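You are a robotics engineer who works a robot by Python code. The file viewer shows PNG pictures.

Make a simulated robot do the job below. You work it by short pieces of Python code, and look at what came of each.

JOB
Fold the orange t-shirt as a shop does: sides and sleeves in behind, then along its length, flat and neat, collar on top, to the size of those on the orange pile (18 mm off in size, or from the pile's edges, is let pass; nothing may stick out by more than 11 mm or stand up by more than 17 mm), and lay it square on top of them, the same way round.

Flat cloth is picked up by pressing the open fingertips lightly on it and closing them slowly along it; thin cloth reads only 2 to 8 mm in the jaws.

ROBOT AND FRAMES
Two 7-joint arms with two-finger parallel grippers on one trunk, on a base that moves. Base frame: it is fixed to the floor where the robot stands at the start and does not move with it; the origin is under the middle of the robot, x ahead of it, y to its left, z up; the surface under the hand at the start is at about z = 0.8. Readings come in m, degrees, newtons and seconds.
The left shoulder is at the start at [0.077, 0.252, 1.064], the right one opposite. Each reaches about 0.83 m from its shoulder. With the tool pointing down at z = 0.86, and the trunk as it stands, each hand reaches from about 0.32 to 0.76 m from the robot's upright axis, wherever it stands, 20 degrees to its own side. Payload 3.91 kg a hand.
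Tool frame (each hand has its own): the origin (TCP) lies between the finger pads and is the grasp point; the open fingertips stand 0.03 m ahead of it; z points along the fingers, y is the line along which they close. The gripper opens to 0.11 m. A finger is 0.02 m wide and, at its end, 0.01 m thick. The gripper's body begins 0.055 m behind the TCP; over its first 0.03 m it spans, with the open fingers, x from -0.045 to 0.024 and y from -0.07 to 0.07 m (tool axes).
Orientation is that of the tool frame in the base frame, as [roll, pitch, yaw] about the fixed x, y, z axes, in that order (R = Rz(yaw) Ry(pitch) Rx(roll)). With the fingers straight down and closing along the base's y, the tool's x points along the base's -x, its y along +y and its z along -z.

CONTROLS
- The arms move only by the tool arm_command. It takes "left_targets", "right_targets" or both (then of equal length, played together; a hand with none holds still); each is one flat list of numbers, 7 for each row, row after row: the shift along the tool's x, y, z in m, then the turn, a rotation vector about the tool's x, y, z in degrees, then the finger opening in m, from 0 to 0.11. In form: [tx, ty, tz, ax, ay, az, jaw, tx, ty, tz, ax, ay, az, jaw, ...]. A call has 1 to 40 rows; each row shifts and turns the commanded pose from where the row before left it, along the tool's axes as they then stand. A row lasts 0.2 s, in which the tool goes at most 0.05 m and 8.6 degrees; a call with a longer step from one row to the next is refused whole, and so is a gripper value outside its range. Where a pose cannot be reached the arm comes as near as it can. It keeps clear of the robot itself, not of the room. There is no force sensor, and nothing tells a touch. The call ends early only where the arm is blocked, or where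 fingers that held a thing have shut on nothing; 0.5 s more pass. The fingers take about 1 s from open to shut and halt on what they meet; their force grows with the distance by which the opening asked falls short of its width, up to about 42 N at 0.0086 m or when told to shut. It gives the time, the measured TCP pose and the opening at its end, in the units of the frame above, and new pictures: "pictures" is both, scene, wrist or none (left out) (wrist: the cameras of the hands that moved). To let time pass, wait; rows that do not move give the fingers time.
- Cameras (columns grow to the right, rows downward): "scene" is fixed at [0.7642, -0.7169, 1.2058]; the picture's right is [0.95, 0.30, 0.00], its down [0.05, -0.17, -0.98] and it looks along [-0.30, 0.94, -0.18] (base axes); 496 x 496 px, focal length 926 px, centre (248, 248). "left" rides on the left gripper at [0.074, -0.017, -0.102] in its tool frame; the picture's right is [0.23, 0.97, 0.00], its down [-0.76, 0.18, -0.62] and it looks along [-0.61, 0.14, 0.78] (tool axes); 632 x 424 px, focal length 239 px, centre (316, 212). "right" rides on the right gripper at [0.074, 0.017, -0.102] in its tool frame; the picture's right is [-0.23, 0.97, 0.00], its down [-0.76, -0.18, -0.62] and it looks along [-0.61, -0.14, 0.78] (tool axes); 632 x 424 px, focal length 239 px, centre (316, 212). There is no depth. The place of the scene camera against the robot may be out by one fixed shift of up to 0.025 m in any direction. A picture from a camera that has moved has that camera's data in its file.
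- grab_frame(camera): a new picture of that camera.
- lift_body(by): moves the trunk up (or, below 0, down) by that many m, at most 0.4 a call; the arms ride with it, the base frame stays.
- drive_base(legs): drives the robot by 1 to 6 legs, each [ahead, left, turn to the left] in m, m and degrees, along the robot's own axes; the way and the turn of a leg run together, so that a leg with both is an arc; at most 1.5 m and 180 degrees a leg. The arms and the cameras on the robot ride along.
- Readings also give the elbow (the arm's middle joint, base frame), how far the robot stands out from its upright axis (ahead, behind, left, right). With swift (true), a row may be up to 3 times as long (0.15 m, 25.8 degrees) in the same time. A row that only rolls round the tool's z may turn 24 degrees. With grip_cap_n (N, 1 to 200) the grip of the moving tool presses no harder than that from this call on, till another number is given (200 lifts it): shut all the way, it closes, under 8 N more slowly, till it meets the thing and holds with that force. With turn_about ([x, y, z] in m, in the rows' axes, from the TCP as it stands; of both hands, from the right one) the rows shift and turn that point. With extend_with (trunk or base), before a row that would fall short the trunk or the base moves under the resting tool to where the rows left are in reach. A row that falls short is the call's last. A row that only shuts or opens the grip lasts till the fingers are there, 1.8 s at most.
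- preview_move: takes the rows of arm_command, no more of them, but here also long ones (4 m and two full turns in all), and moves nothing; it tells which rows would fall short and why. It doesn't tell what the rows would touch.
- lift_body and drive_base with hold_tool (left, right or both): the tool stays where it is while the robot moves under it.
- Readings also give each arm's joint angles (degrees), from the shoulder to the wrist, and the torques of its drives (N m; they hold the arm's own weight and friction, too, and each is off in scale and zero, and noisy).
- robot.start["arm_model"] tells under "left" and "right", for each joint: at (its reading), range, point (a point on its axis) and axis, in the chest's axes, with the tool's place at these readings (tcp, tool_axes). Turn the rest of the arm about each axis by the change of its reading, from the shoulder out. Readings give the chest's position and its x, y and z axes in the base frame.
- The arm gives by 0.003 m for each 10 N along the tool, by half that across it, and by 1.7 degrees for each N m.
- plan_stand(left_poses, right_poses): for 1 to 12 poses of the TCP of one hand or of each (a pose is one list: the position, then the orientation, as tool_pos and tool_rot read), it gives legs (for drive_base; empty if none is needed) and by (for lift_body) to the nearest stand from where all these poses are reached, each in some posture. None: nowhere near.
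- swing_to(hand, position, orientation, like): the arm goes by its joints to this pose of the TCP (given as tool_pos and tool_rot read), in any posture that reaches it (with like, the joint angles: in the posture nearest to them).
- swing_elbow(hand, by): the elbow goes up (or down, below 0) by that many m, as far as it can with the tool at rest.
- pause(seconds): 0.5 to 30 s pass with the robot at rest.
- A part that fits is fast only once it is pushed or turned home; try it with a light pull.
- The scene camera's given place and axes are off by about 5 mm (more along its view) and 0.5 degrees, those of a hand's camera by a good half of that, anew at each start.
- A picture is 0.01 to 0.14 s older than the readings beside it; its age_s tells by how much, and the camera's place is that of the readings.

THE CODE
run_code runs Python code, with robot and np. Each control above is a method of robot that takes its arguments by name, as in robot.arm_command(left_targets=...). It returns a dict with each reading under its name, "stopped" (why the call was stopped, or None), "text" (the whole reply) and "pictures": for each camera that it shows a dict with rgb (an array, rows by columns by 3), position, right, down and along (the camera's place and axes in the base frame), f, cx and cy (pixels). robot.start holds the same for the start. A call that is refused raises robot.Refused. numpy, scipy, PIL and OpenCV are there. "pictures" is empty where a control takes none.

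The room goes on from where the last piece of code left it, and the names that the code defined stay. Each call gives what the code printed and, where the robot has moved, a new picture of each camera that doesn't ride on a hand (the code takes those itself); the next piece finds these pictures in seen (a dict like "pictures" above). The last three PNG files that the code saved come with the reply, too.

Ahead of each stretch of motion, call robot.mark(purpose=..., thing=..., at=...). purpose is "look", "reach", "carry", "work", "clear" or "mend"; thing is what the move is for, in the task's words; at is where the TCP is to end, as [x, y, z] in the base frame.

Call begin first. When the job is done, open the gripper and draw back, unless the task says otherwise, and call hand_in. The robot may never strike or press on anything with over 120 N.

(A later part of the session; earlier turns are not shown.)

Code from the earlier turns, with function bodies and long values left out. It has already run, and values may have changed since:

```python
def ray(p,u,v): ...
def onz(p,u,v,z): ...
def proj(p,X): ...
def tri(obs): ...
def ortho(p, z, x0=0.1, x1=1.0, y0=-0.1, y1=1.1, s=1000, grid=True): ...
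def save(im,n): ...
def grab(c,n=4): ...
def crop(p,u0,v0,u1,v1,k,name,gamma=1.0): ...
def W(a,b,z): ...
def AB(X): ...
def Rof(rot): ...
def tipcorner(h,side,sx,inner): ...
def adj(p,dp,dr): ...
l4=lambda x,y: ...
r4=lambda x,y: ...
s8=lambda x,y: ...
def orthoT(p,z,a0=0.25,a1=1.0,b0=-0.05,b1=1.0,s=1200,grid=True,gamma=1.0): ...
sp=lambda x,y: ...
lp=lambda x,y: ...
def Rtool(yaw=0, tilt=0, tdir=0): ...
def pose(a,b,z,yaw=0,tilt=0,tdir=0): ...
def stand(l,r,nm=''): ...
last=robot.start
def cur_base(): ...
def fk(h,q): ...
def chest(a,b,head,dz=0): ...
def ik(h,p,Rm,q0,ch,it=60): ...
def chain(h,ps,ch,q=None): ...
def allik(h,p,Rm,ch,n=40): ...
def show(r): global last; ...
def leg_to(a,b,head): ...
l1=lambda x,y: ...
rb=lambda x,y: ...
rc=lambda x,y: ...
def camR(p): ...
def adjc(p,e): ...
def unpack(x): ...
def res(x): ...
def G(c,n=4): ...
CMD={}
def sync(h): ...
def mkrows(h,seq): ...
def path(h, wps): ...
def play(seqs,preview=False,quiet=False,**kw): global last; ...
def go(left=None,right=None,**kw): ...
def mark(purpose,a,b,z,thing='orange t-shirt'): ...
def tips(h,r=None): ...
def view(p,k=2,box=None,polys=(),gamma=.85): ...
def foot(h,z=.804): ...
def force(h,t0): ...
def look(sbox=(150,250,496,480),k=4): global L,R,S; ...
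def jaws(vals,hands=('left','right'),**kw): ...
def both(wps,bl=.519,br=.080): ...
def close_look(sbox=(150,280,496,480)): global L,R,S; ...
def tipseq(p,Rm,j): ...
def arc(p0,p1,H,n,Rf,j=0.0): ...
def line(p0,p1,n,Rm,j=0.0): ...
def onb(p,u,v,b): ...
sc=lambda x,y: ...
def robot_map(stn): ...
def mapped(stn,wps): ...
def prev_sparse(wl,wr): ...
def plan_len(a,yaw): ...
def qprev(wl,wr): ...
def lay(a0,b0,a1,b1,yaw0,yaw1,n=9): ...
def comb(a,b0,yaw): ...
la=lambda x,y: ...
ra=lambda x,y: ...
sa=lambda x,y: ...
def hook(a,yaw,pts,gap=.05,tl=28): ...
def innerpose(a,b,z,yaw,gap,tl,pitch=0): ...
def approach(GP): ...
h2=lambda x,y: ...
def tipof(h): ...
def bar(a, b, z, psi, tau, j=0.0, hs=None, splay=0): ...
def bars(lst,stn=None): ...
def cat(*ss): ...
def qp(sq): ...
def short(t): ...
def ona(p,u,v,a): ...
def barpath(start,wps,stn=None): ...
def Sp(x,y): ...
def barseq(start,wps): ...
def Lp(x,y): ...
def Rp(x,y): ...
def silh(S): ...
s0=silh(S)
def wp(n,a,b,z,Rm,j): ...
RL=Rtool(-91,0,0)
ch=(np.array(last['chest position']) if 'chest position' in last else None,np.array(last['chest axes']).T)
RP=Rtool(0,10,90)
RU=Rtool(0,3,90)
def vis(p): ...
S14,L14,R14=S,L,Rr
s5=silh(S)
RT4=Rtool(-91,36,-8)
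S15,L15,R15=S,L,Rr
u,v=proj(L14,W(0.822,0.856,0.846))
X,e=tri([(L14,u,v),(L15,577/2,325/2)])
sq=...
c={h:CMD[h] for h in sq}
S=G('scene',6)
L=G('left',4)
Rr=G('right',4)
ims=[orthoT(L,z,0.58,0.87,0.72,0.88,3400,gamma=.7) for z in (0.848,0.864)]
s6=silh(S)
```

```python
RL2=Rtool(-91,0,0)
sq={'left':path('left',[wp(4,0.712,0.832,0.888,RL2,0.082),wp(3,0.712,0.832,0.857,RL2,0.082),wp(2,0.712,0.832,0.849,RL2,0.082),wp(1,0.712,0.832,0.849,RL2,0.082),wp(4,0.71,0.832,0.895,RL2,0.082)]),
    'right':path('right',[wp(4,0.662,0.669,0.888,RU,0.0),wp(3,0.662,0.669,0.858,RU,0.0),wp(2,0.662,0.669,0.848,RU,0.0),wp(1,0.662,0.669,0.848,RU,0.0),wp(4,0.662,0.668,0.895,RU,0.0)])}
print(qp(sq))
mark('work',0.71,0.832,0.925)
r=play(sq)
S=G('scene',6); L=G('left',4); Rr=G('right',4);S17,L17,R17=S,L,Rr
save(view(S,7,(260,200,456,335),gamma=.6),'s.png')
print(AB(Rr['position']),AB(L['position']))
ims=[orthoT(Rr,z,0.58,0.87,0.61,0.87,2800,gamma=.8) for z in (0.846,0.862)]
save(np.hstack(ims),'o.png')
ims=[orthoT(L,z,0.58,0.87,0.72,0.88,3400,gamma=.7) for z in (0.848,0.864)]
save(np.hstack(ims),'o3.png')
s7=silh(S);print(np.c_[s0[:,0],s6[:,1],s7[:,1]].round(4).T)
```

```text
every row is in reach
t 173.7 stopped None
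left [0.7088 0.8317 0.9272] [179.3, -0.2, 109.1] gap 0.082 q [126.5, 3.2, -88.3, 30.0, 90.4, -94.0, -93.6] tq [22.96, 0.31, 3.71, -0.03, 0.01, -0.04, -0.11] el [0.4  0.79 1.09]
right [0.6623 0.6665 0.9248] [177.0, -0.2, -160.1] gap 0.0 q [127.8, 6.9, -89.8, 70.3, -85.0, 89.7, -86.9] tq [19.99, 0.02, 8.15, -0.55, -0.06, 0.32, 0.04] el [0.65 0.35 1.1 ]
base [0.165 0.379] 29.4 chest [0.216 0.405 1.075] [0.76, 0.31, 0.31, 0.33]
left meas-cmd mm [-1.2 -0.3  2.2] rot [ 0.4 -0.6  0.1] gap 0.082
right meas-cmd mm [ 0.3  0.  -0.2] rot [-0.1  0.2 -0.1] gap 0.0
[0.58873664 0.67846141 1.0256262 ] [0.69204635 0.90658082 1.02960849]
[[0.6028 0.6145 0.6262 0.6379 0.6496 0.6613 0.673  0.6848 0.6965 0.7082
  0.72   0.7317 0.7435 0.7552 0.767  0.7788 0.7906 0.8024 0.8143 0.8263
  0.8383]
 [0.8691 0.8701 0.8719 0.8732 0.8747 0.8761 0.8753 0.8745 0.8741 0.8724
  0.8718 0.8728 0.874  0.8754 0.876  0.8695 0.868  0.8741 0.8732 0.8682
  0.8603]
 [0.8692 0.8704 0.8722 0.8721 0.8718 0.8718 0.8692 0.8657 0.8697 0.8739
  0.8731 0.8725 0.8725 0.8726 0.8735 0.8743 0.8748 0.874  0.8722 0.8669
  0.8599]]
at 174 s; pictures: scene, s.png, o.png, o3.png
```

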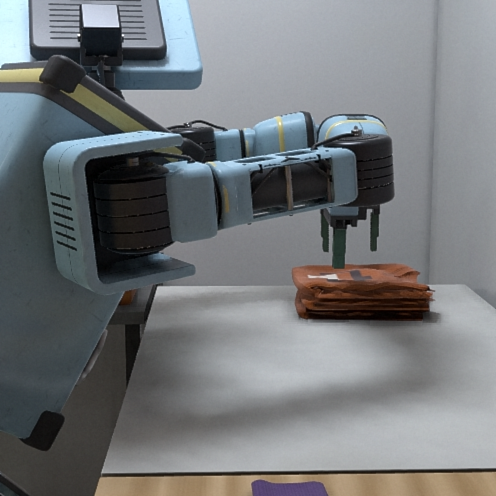

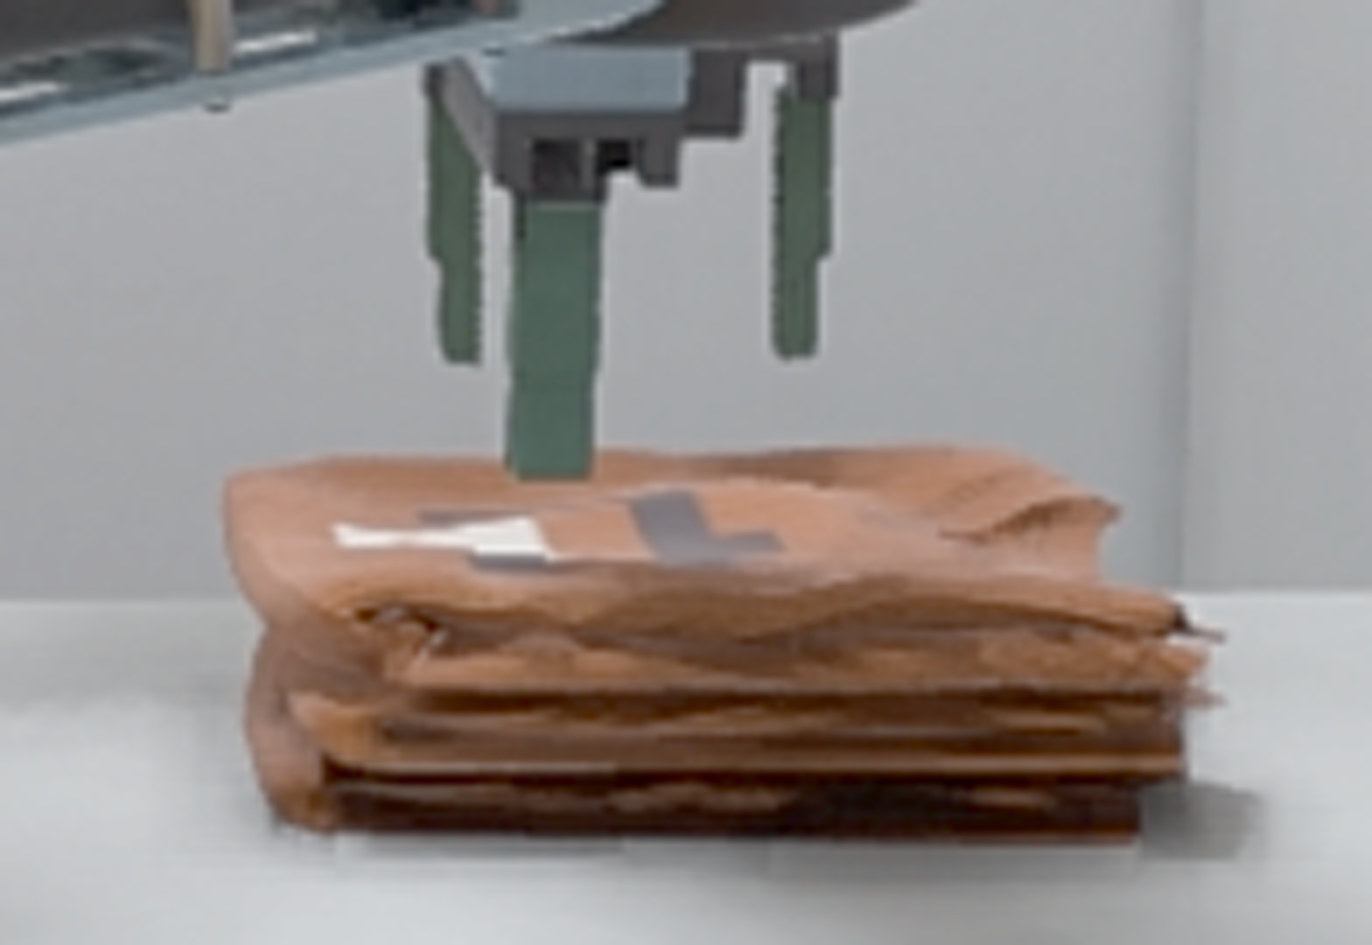

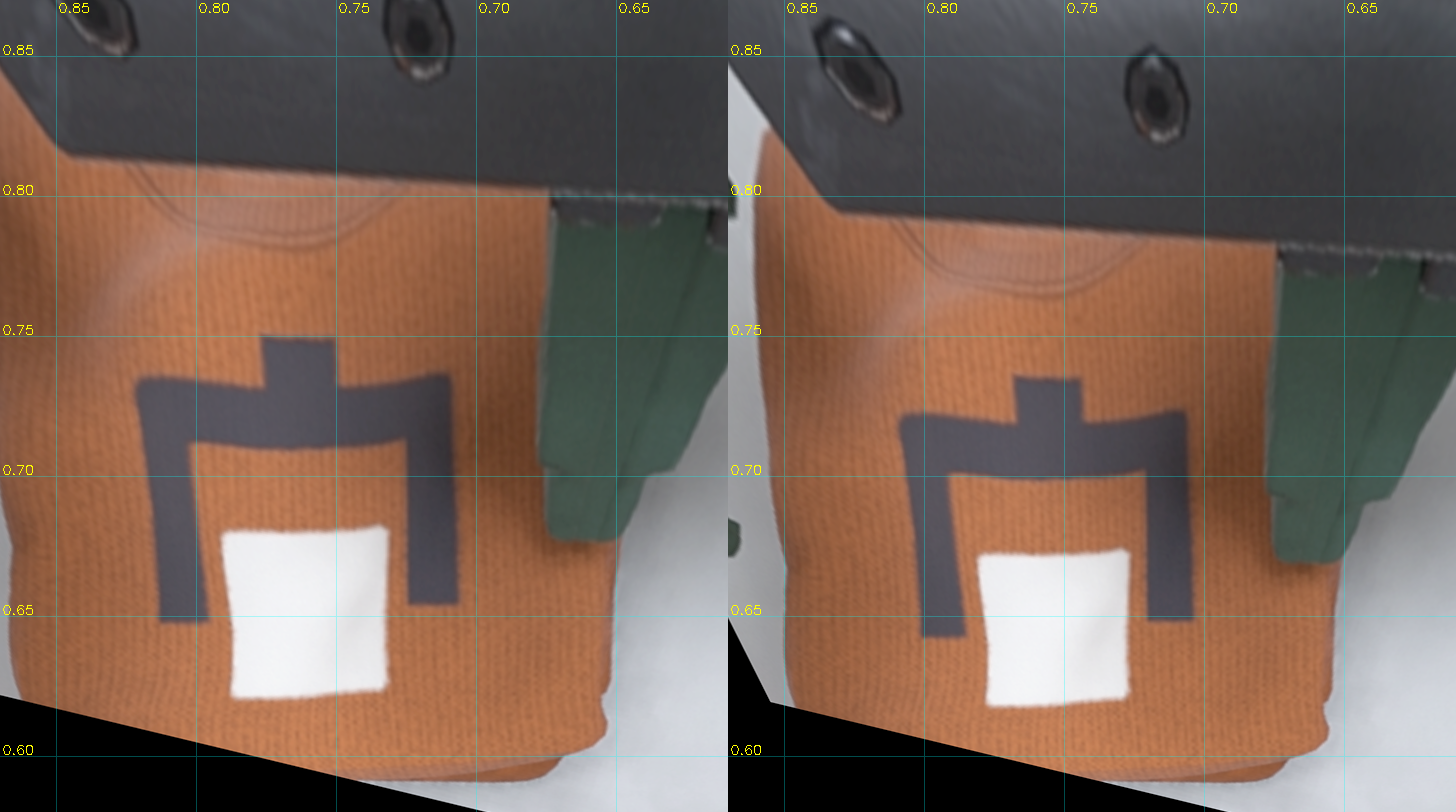

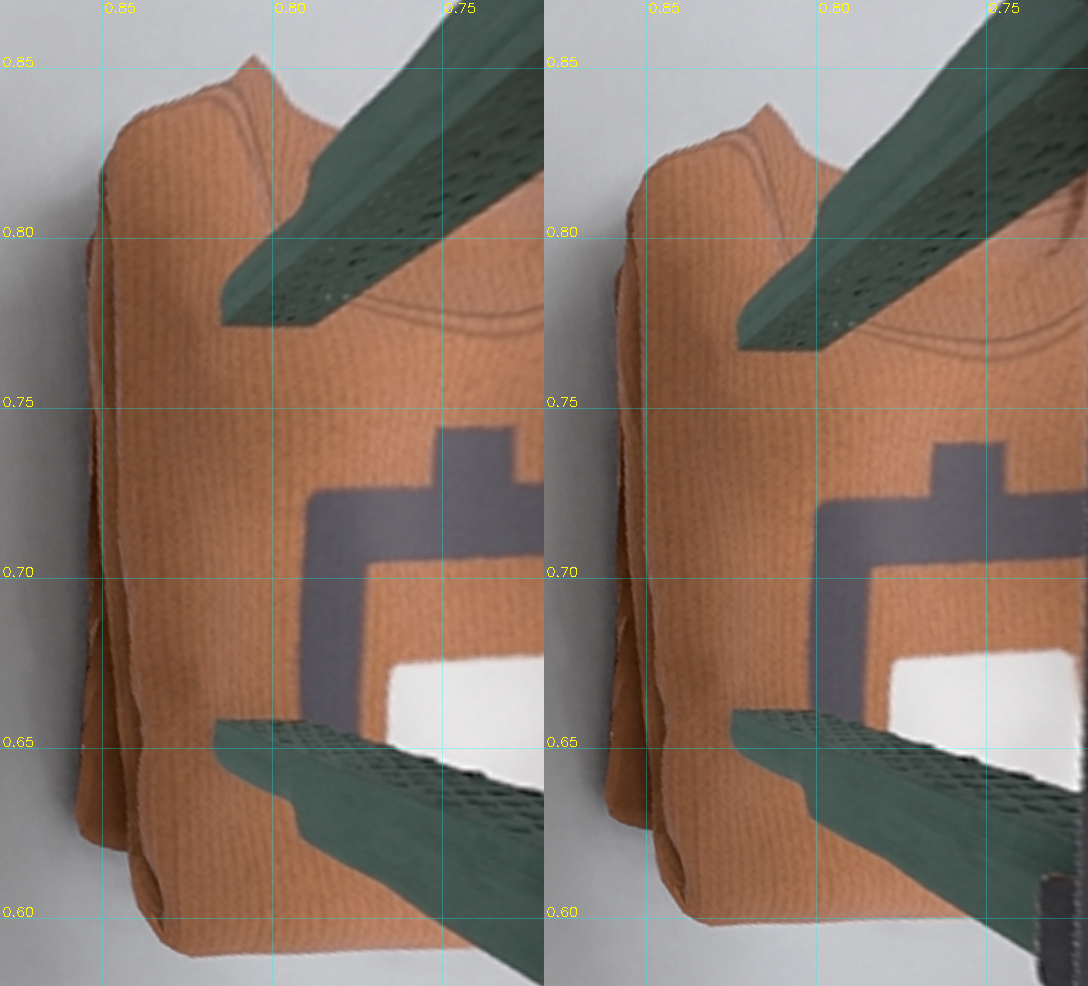

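```python
sq={'left':path('left',[wp(3,0.69,0.828,0.945,RL2,0.085),wp(6,0.58,0.80,1.0,Rtool(-80,8,0),0.085)]),
    'right':path('right',[wp(3,0.662,0.655,0.945,RU,0.04),wp(6,0.66,0.50,1.0,Rtool(15,8,90),0.085)])}
print(qp(sq))
q,e,er,el=ik('left',sq['left'][-1][0],sq['left'][-1][1],last['left_joint angles'],ch);print(q.round(),el.round(2))
assert el[1]<0.98
mark('clear',0.576,0.80,1.03)
r=play(sq)
S=G('scene',8); L=G('left',4); Rr=G('right',4)
save(view(S,7,(260,200,456,335),gamma=.6),'s.png')
print(AB(Rr['position']),AB(L['position']))
ims=[orthoT(p,0.858,0.56,0.89,0.60,0.90,2400,gamma=.7) for p in (L,Rr)]
save(np.hstack(ims),'o.png')
save(np.hstack([view(L,1,None,gamma=.7),view(Rr,1,None,gamma=.7)]),'lr.png')
s8=silh(S);print(np.c_[s0[:,0],s7[:,1],s8[:,1]].round(4).T)
```

```text
every row is in reach
[138.  34. -86.  89.  99. -95. -53.] [0.27 0.91 1.14]
t 176.0 stopped None
left [0.5735 0.8006 1.0296] [171.6, 1.4, 119.8] gap 0.085 q [136.9, 34.8, -84.8, 90.5, 98.4, -95.9, -52.5] tq [18.95, -1.08, 7.84, -1.16, 0.07, -0.02, -0.11] el [0.27 0.92 1.14]
right [0.6603 0.4965 1.029 ] [172.2, 2.1, -145.3] gap 0.085 q [135.8, 37.5, -80.6, 104.8, -75.9, 96.1, -95.5] tq [16.52, -1.64, 8.28, -1.6, -0.01, 0.3, 0.09] el [0.68 0.17 1.14]
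base [0.165 0.379] 29.4 chest [0.217 0.406 1.074] [0.62, 0.31, 0.49, 0.5]
left meas-cmd mm [-2.3  0.6 -0.1] rot [ 0.2 -0.5 -0.1] gap 0.085
right meas-cmd mm [ 0.3  0.7 -0.7] rot [ 0.1  0.  -0.2] gap 0.085
[0.58475103 0.4802433  1.12736739] [0.52954989 0.87137379 1.12677827]
[[0.6028 0.6145 0.6262 0.6379 0.6496 0.6613 0.673  0.6848 0.6965 0.7082
  0.72   0.7317 0.7435 0.7552 0.767  0.7788 0.7906 0.8024 0.8143 0.8263
  0.8383]
 [0.8692 0.8704 0.8722 0.8721 0.8718 0.8718 0.8692 0.8657 0.8697 0.8739
  0.8731 0.8725 0.8725 0.8726 0.8735 0.8743 0.8748 0.874  0.8722 0.8669
  0.8599]
 [0.869  0.8703 0.8721 0.8722 0.872  0.872  0.8722 0.8736 0.8745 0.8742
  0.8731 0.8729 0.8731 0.8739 0.8741 0.8741 0.8749 0.8738 0.8722 0.8667
  0.8595]]
at 176 s; pictures: scene, s.png, o.png, lr.png
```

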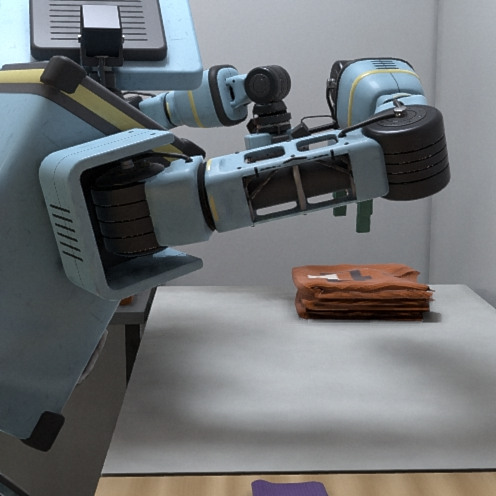

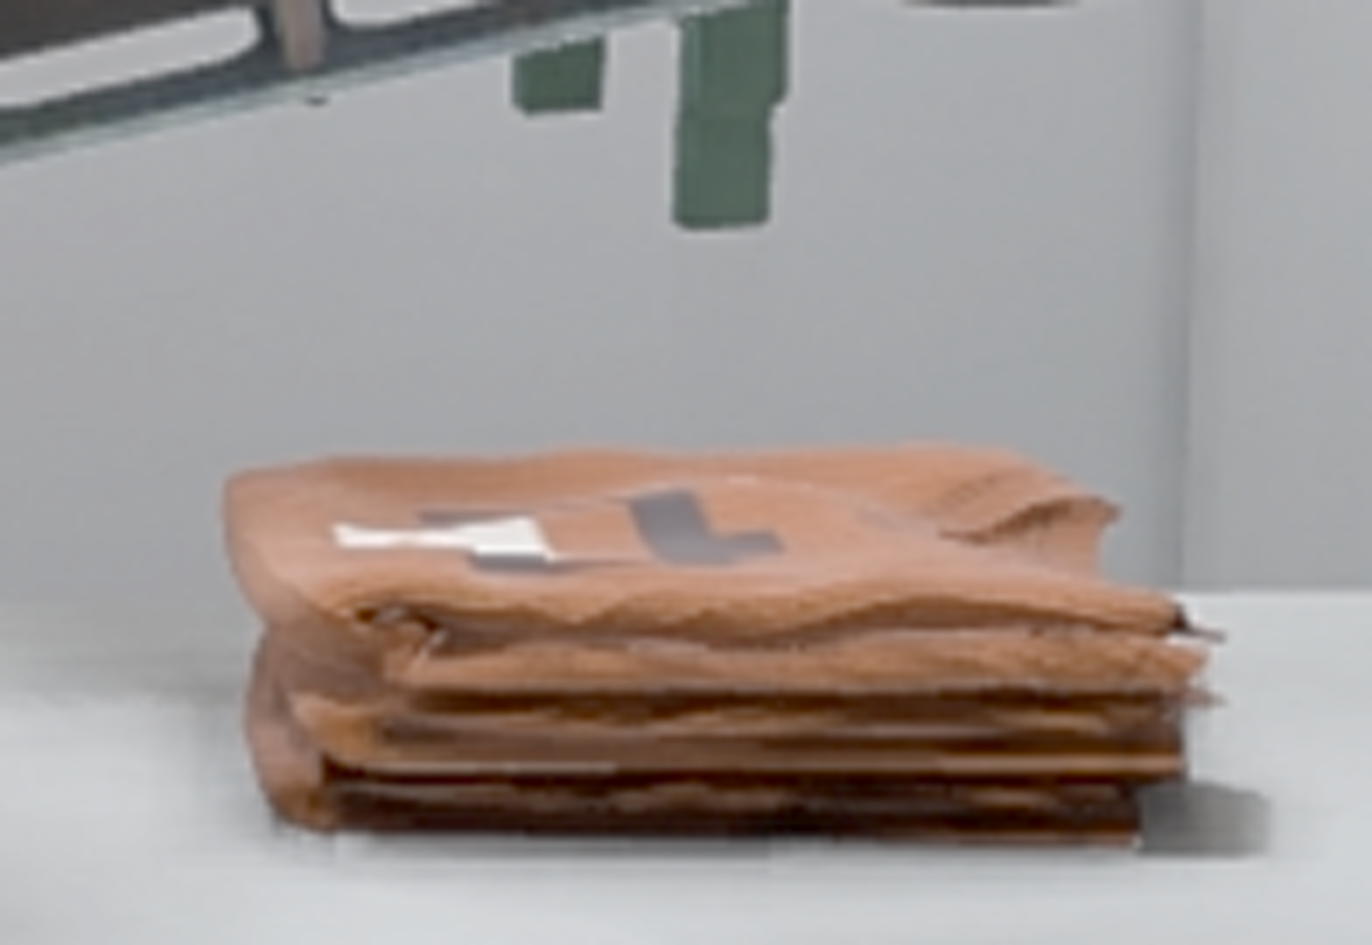

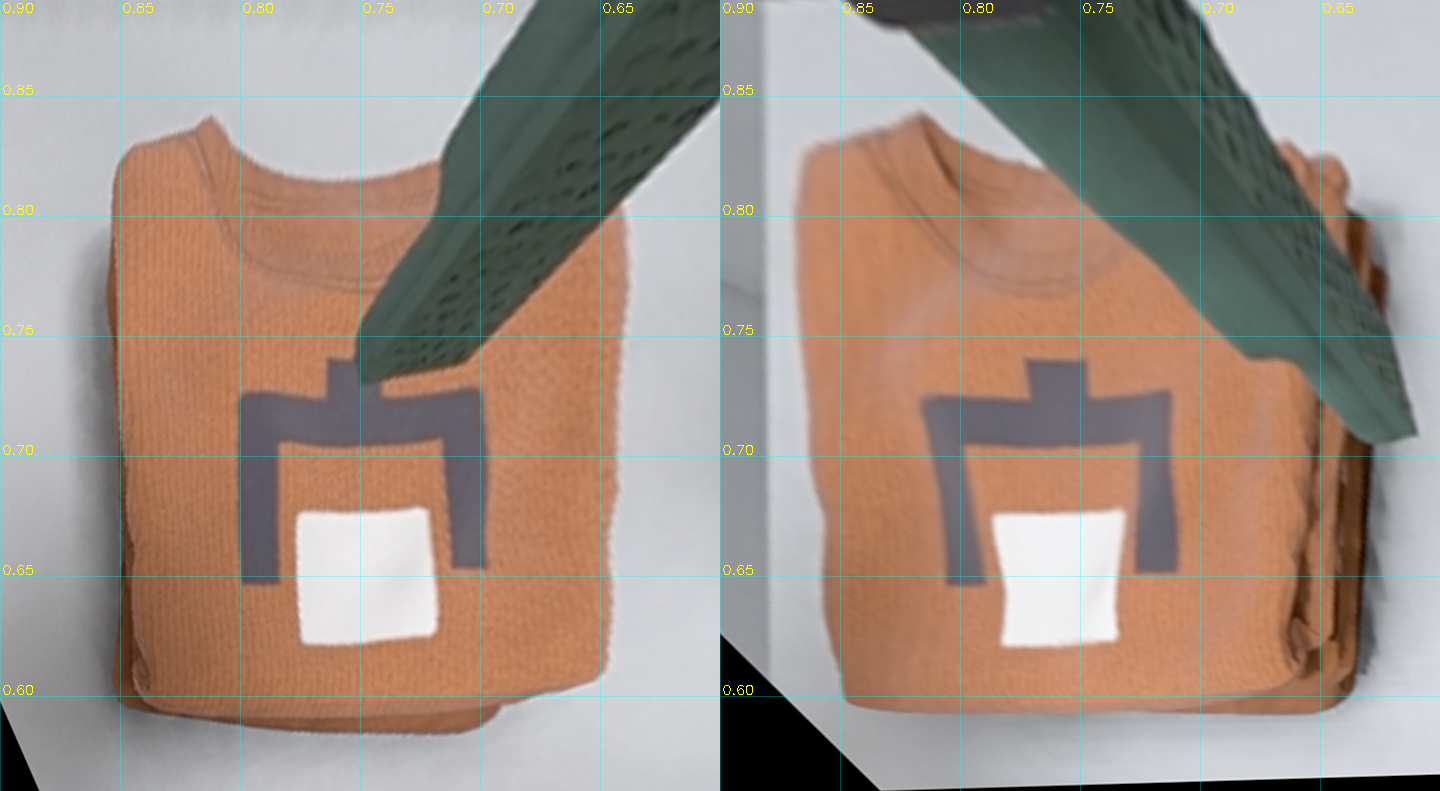

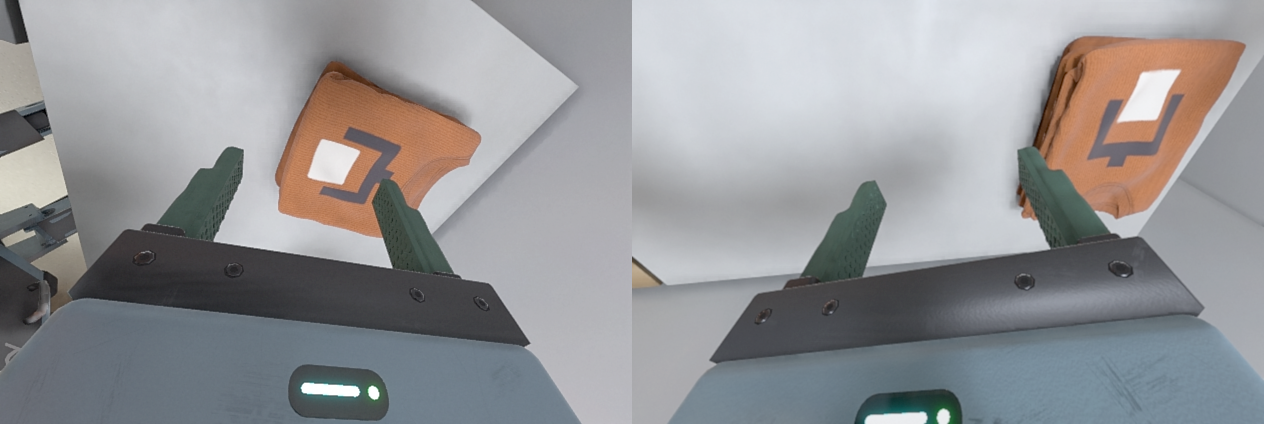

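```python
Sprev=S
r=robot.pause(seconds=5)
S=G('scene',8)
save(np.vstack([view(Sprev,7,(260,240,456,335),gamma=.6),view(S,7,(260,240,456,335),gamma=.6)]),'s.png')
s9=silh(S);print(((s9[:,1]-s8[:,1])*1000).round(1), s9[:,1].max().round(4))
```

```text
[-0.1  0.   0.  -0.   0.   0.  -0.1  0.  -0.  -0.1 -0.1 -0.   0.   0.
 -0.  -0.  -0.   0.  -0.   0.  -0.1] 0.8749
at 181 s; pictures: scene, s.png
```

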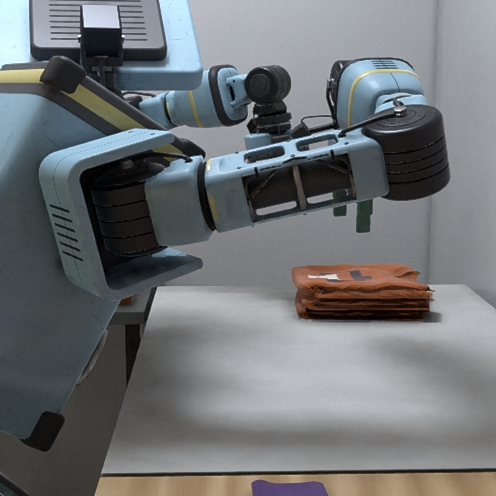

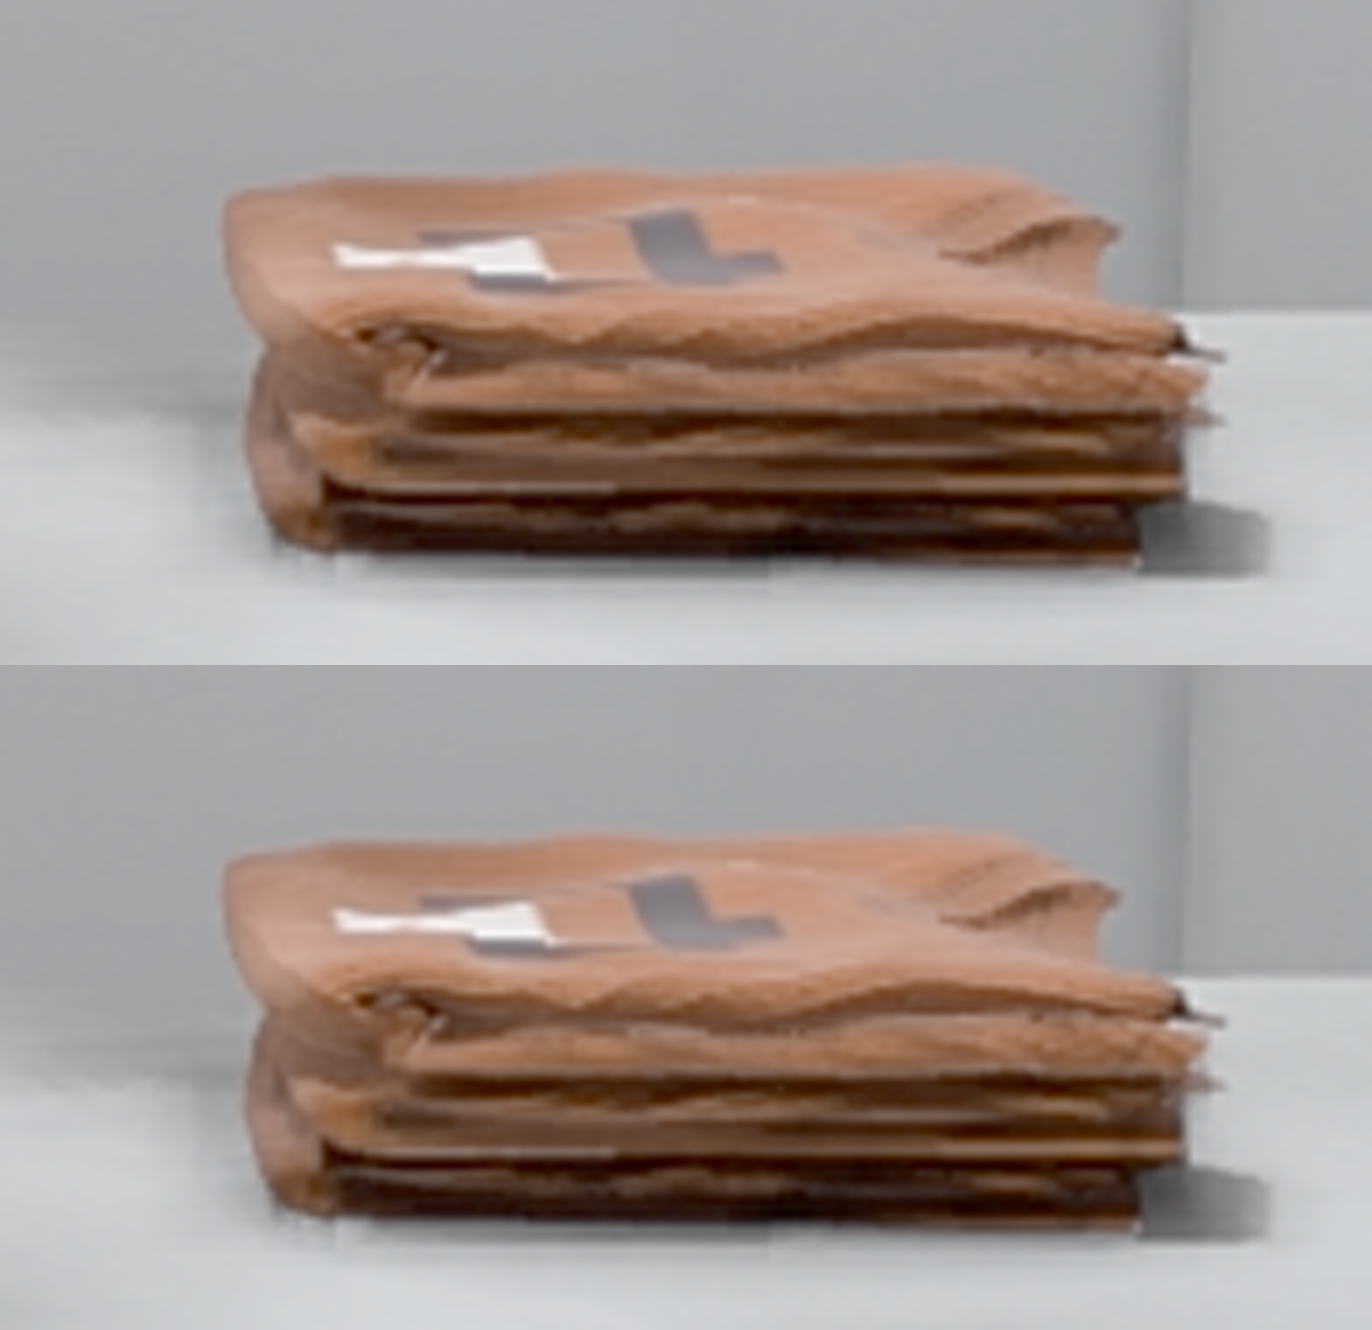

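Request:
hand_in()

```text
Handed in.
```

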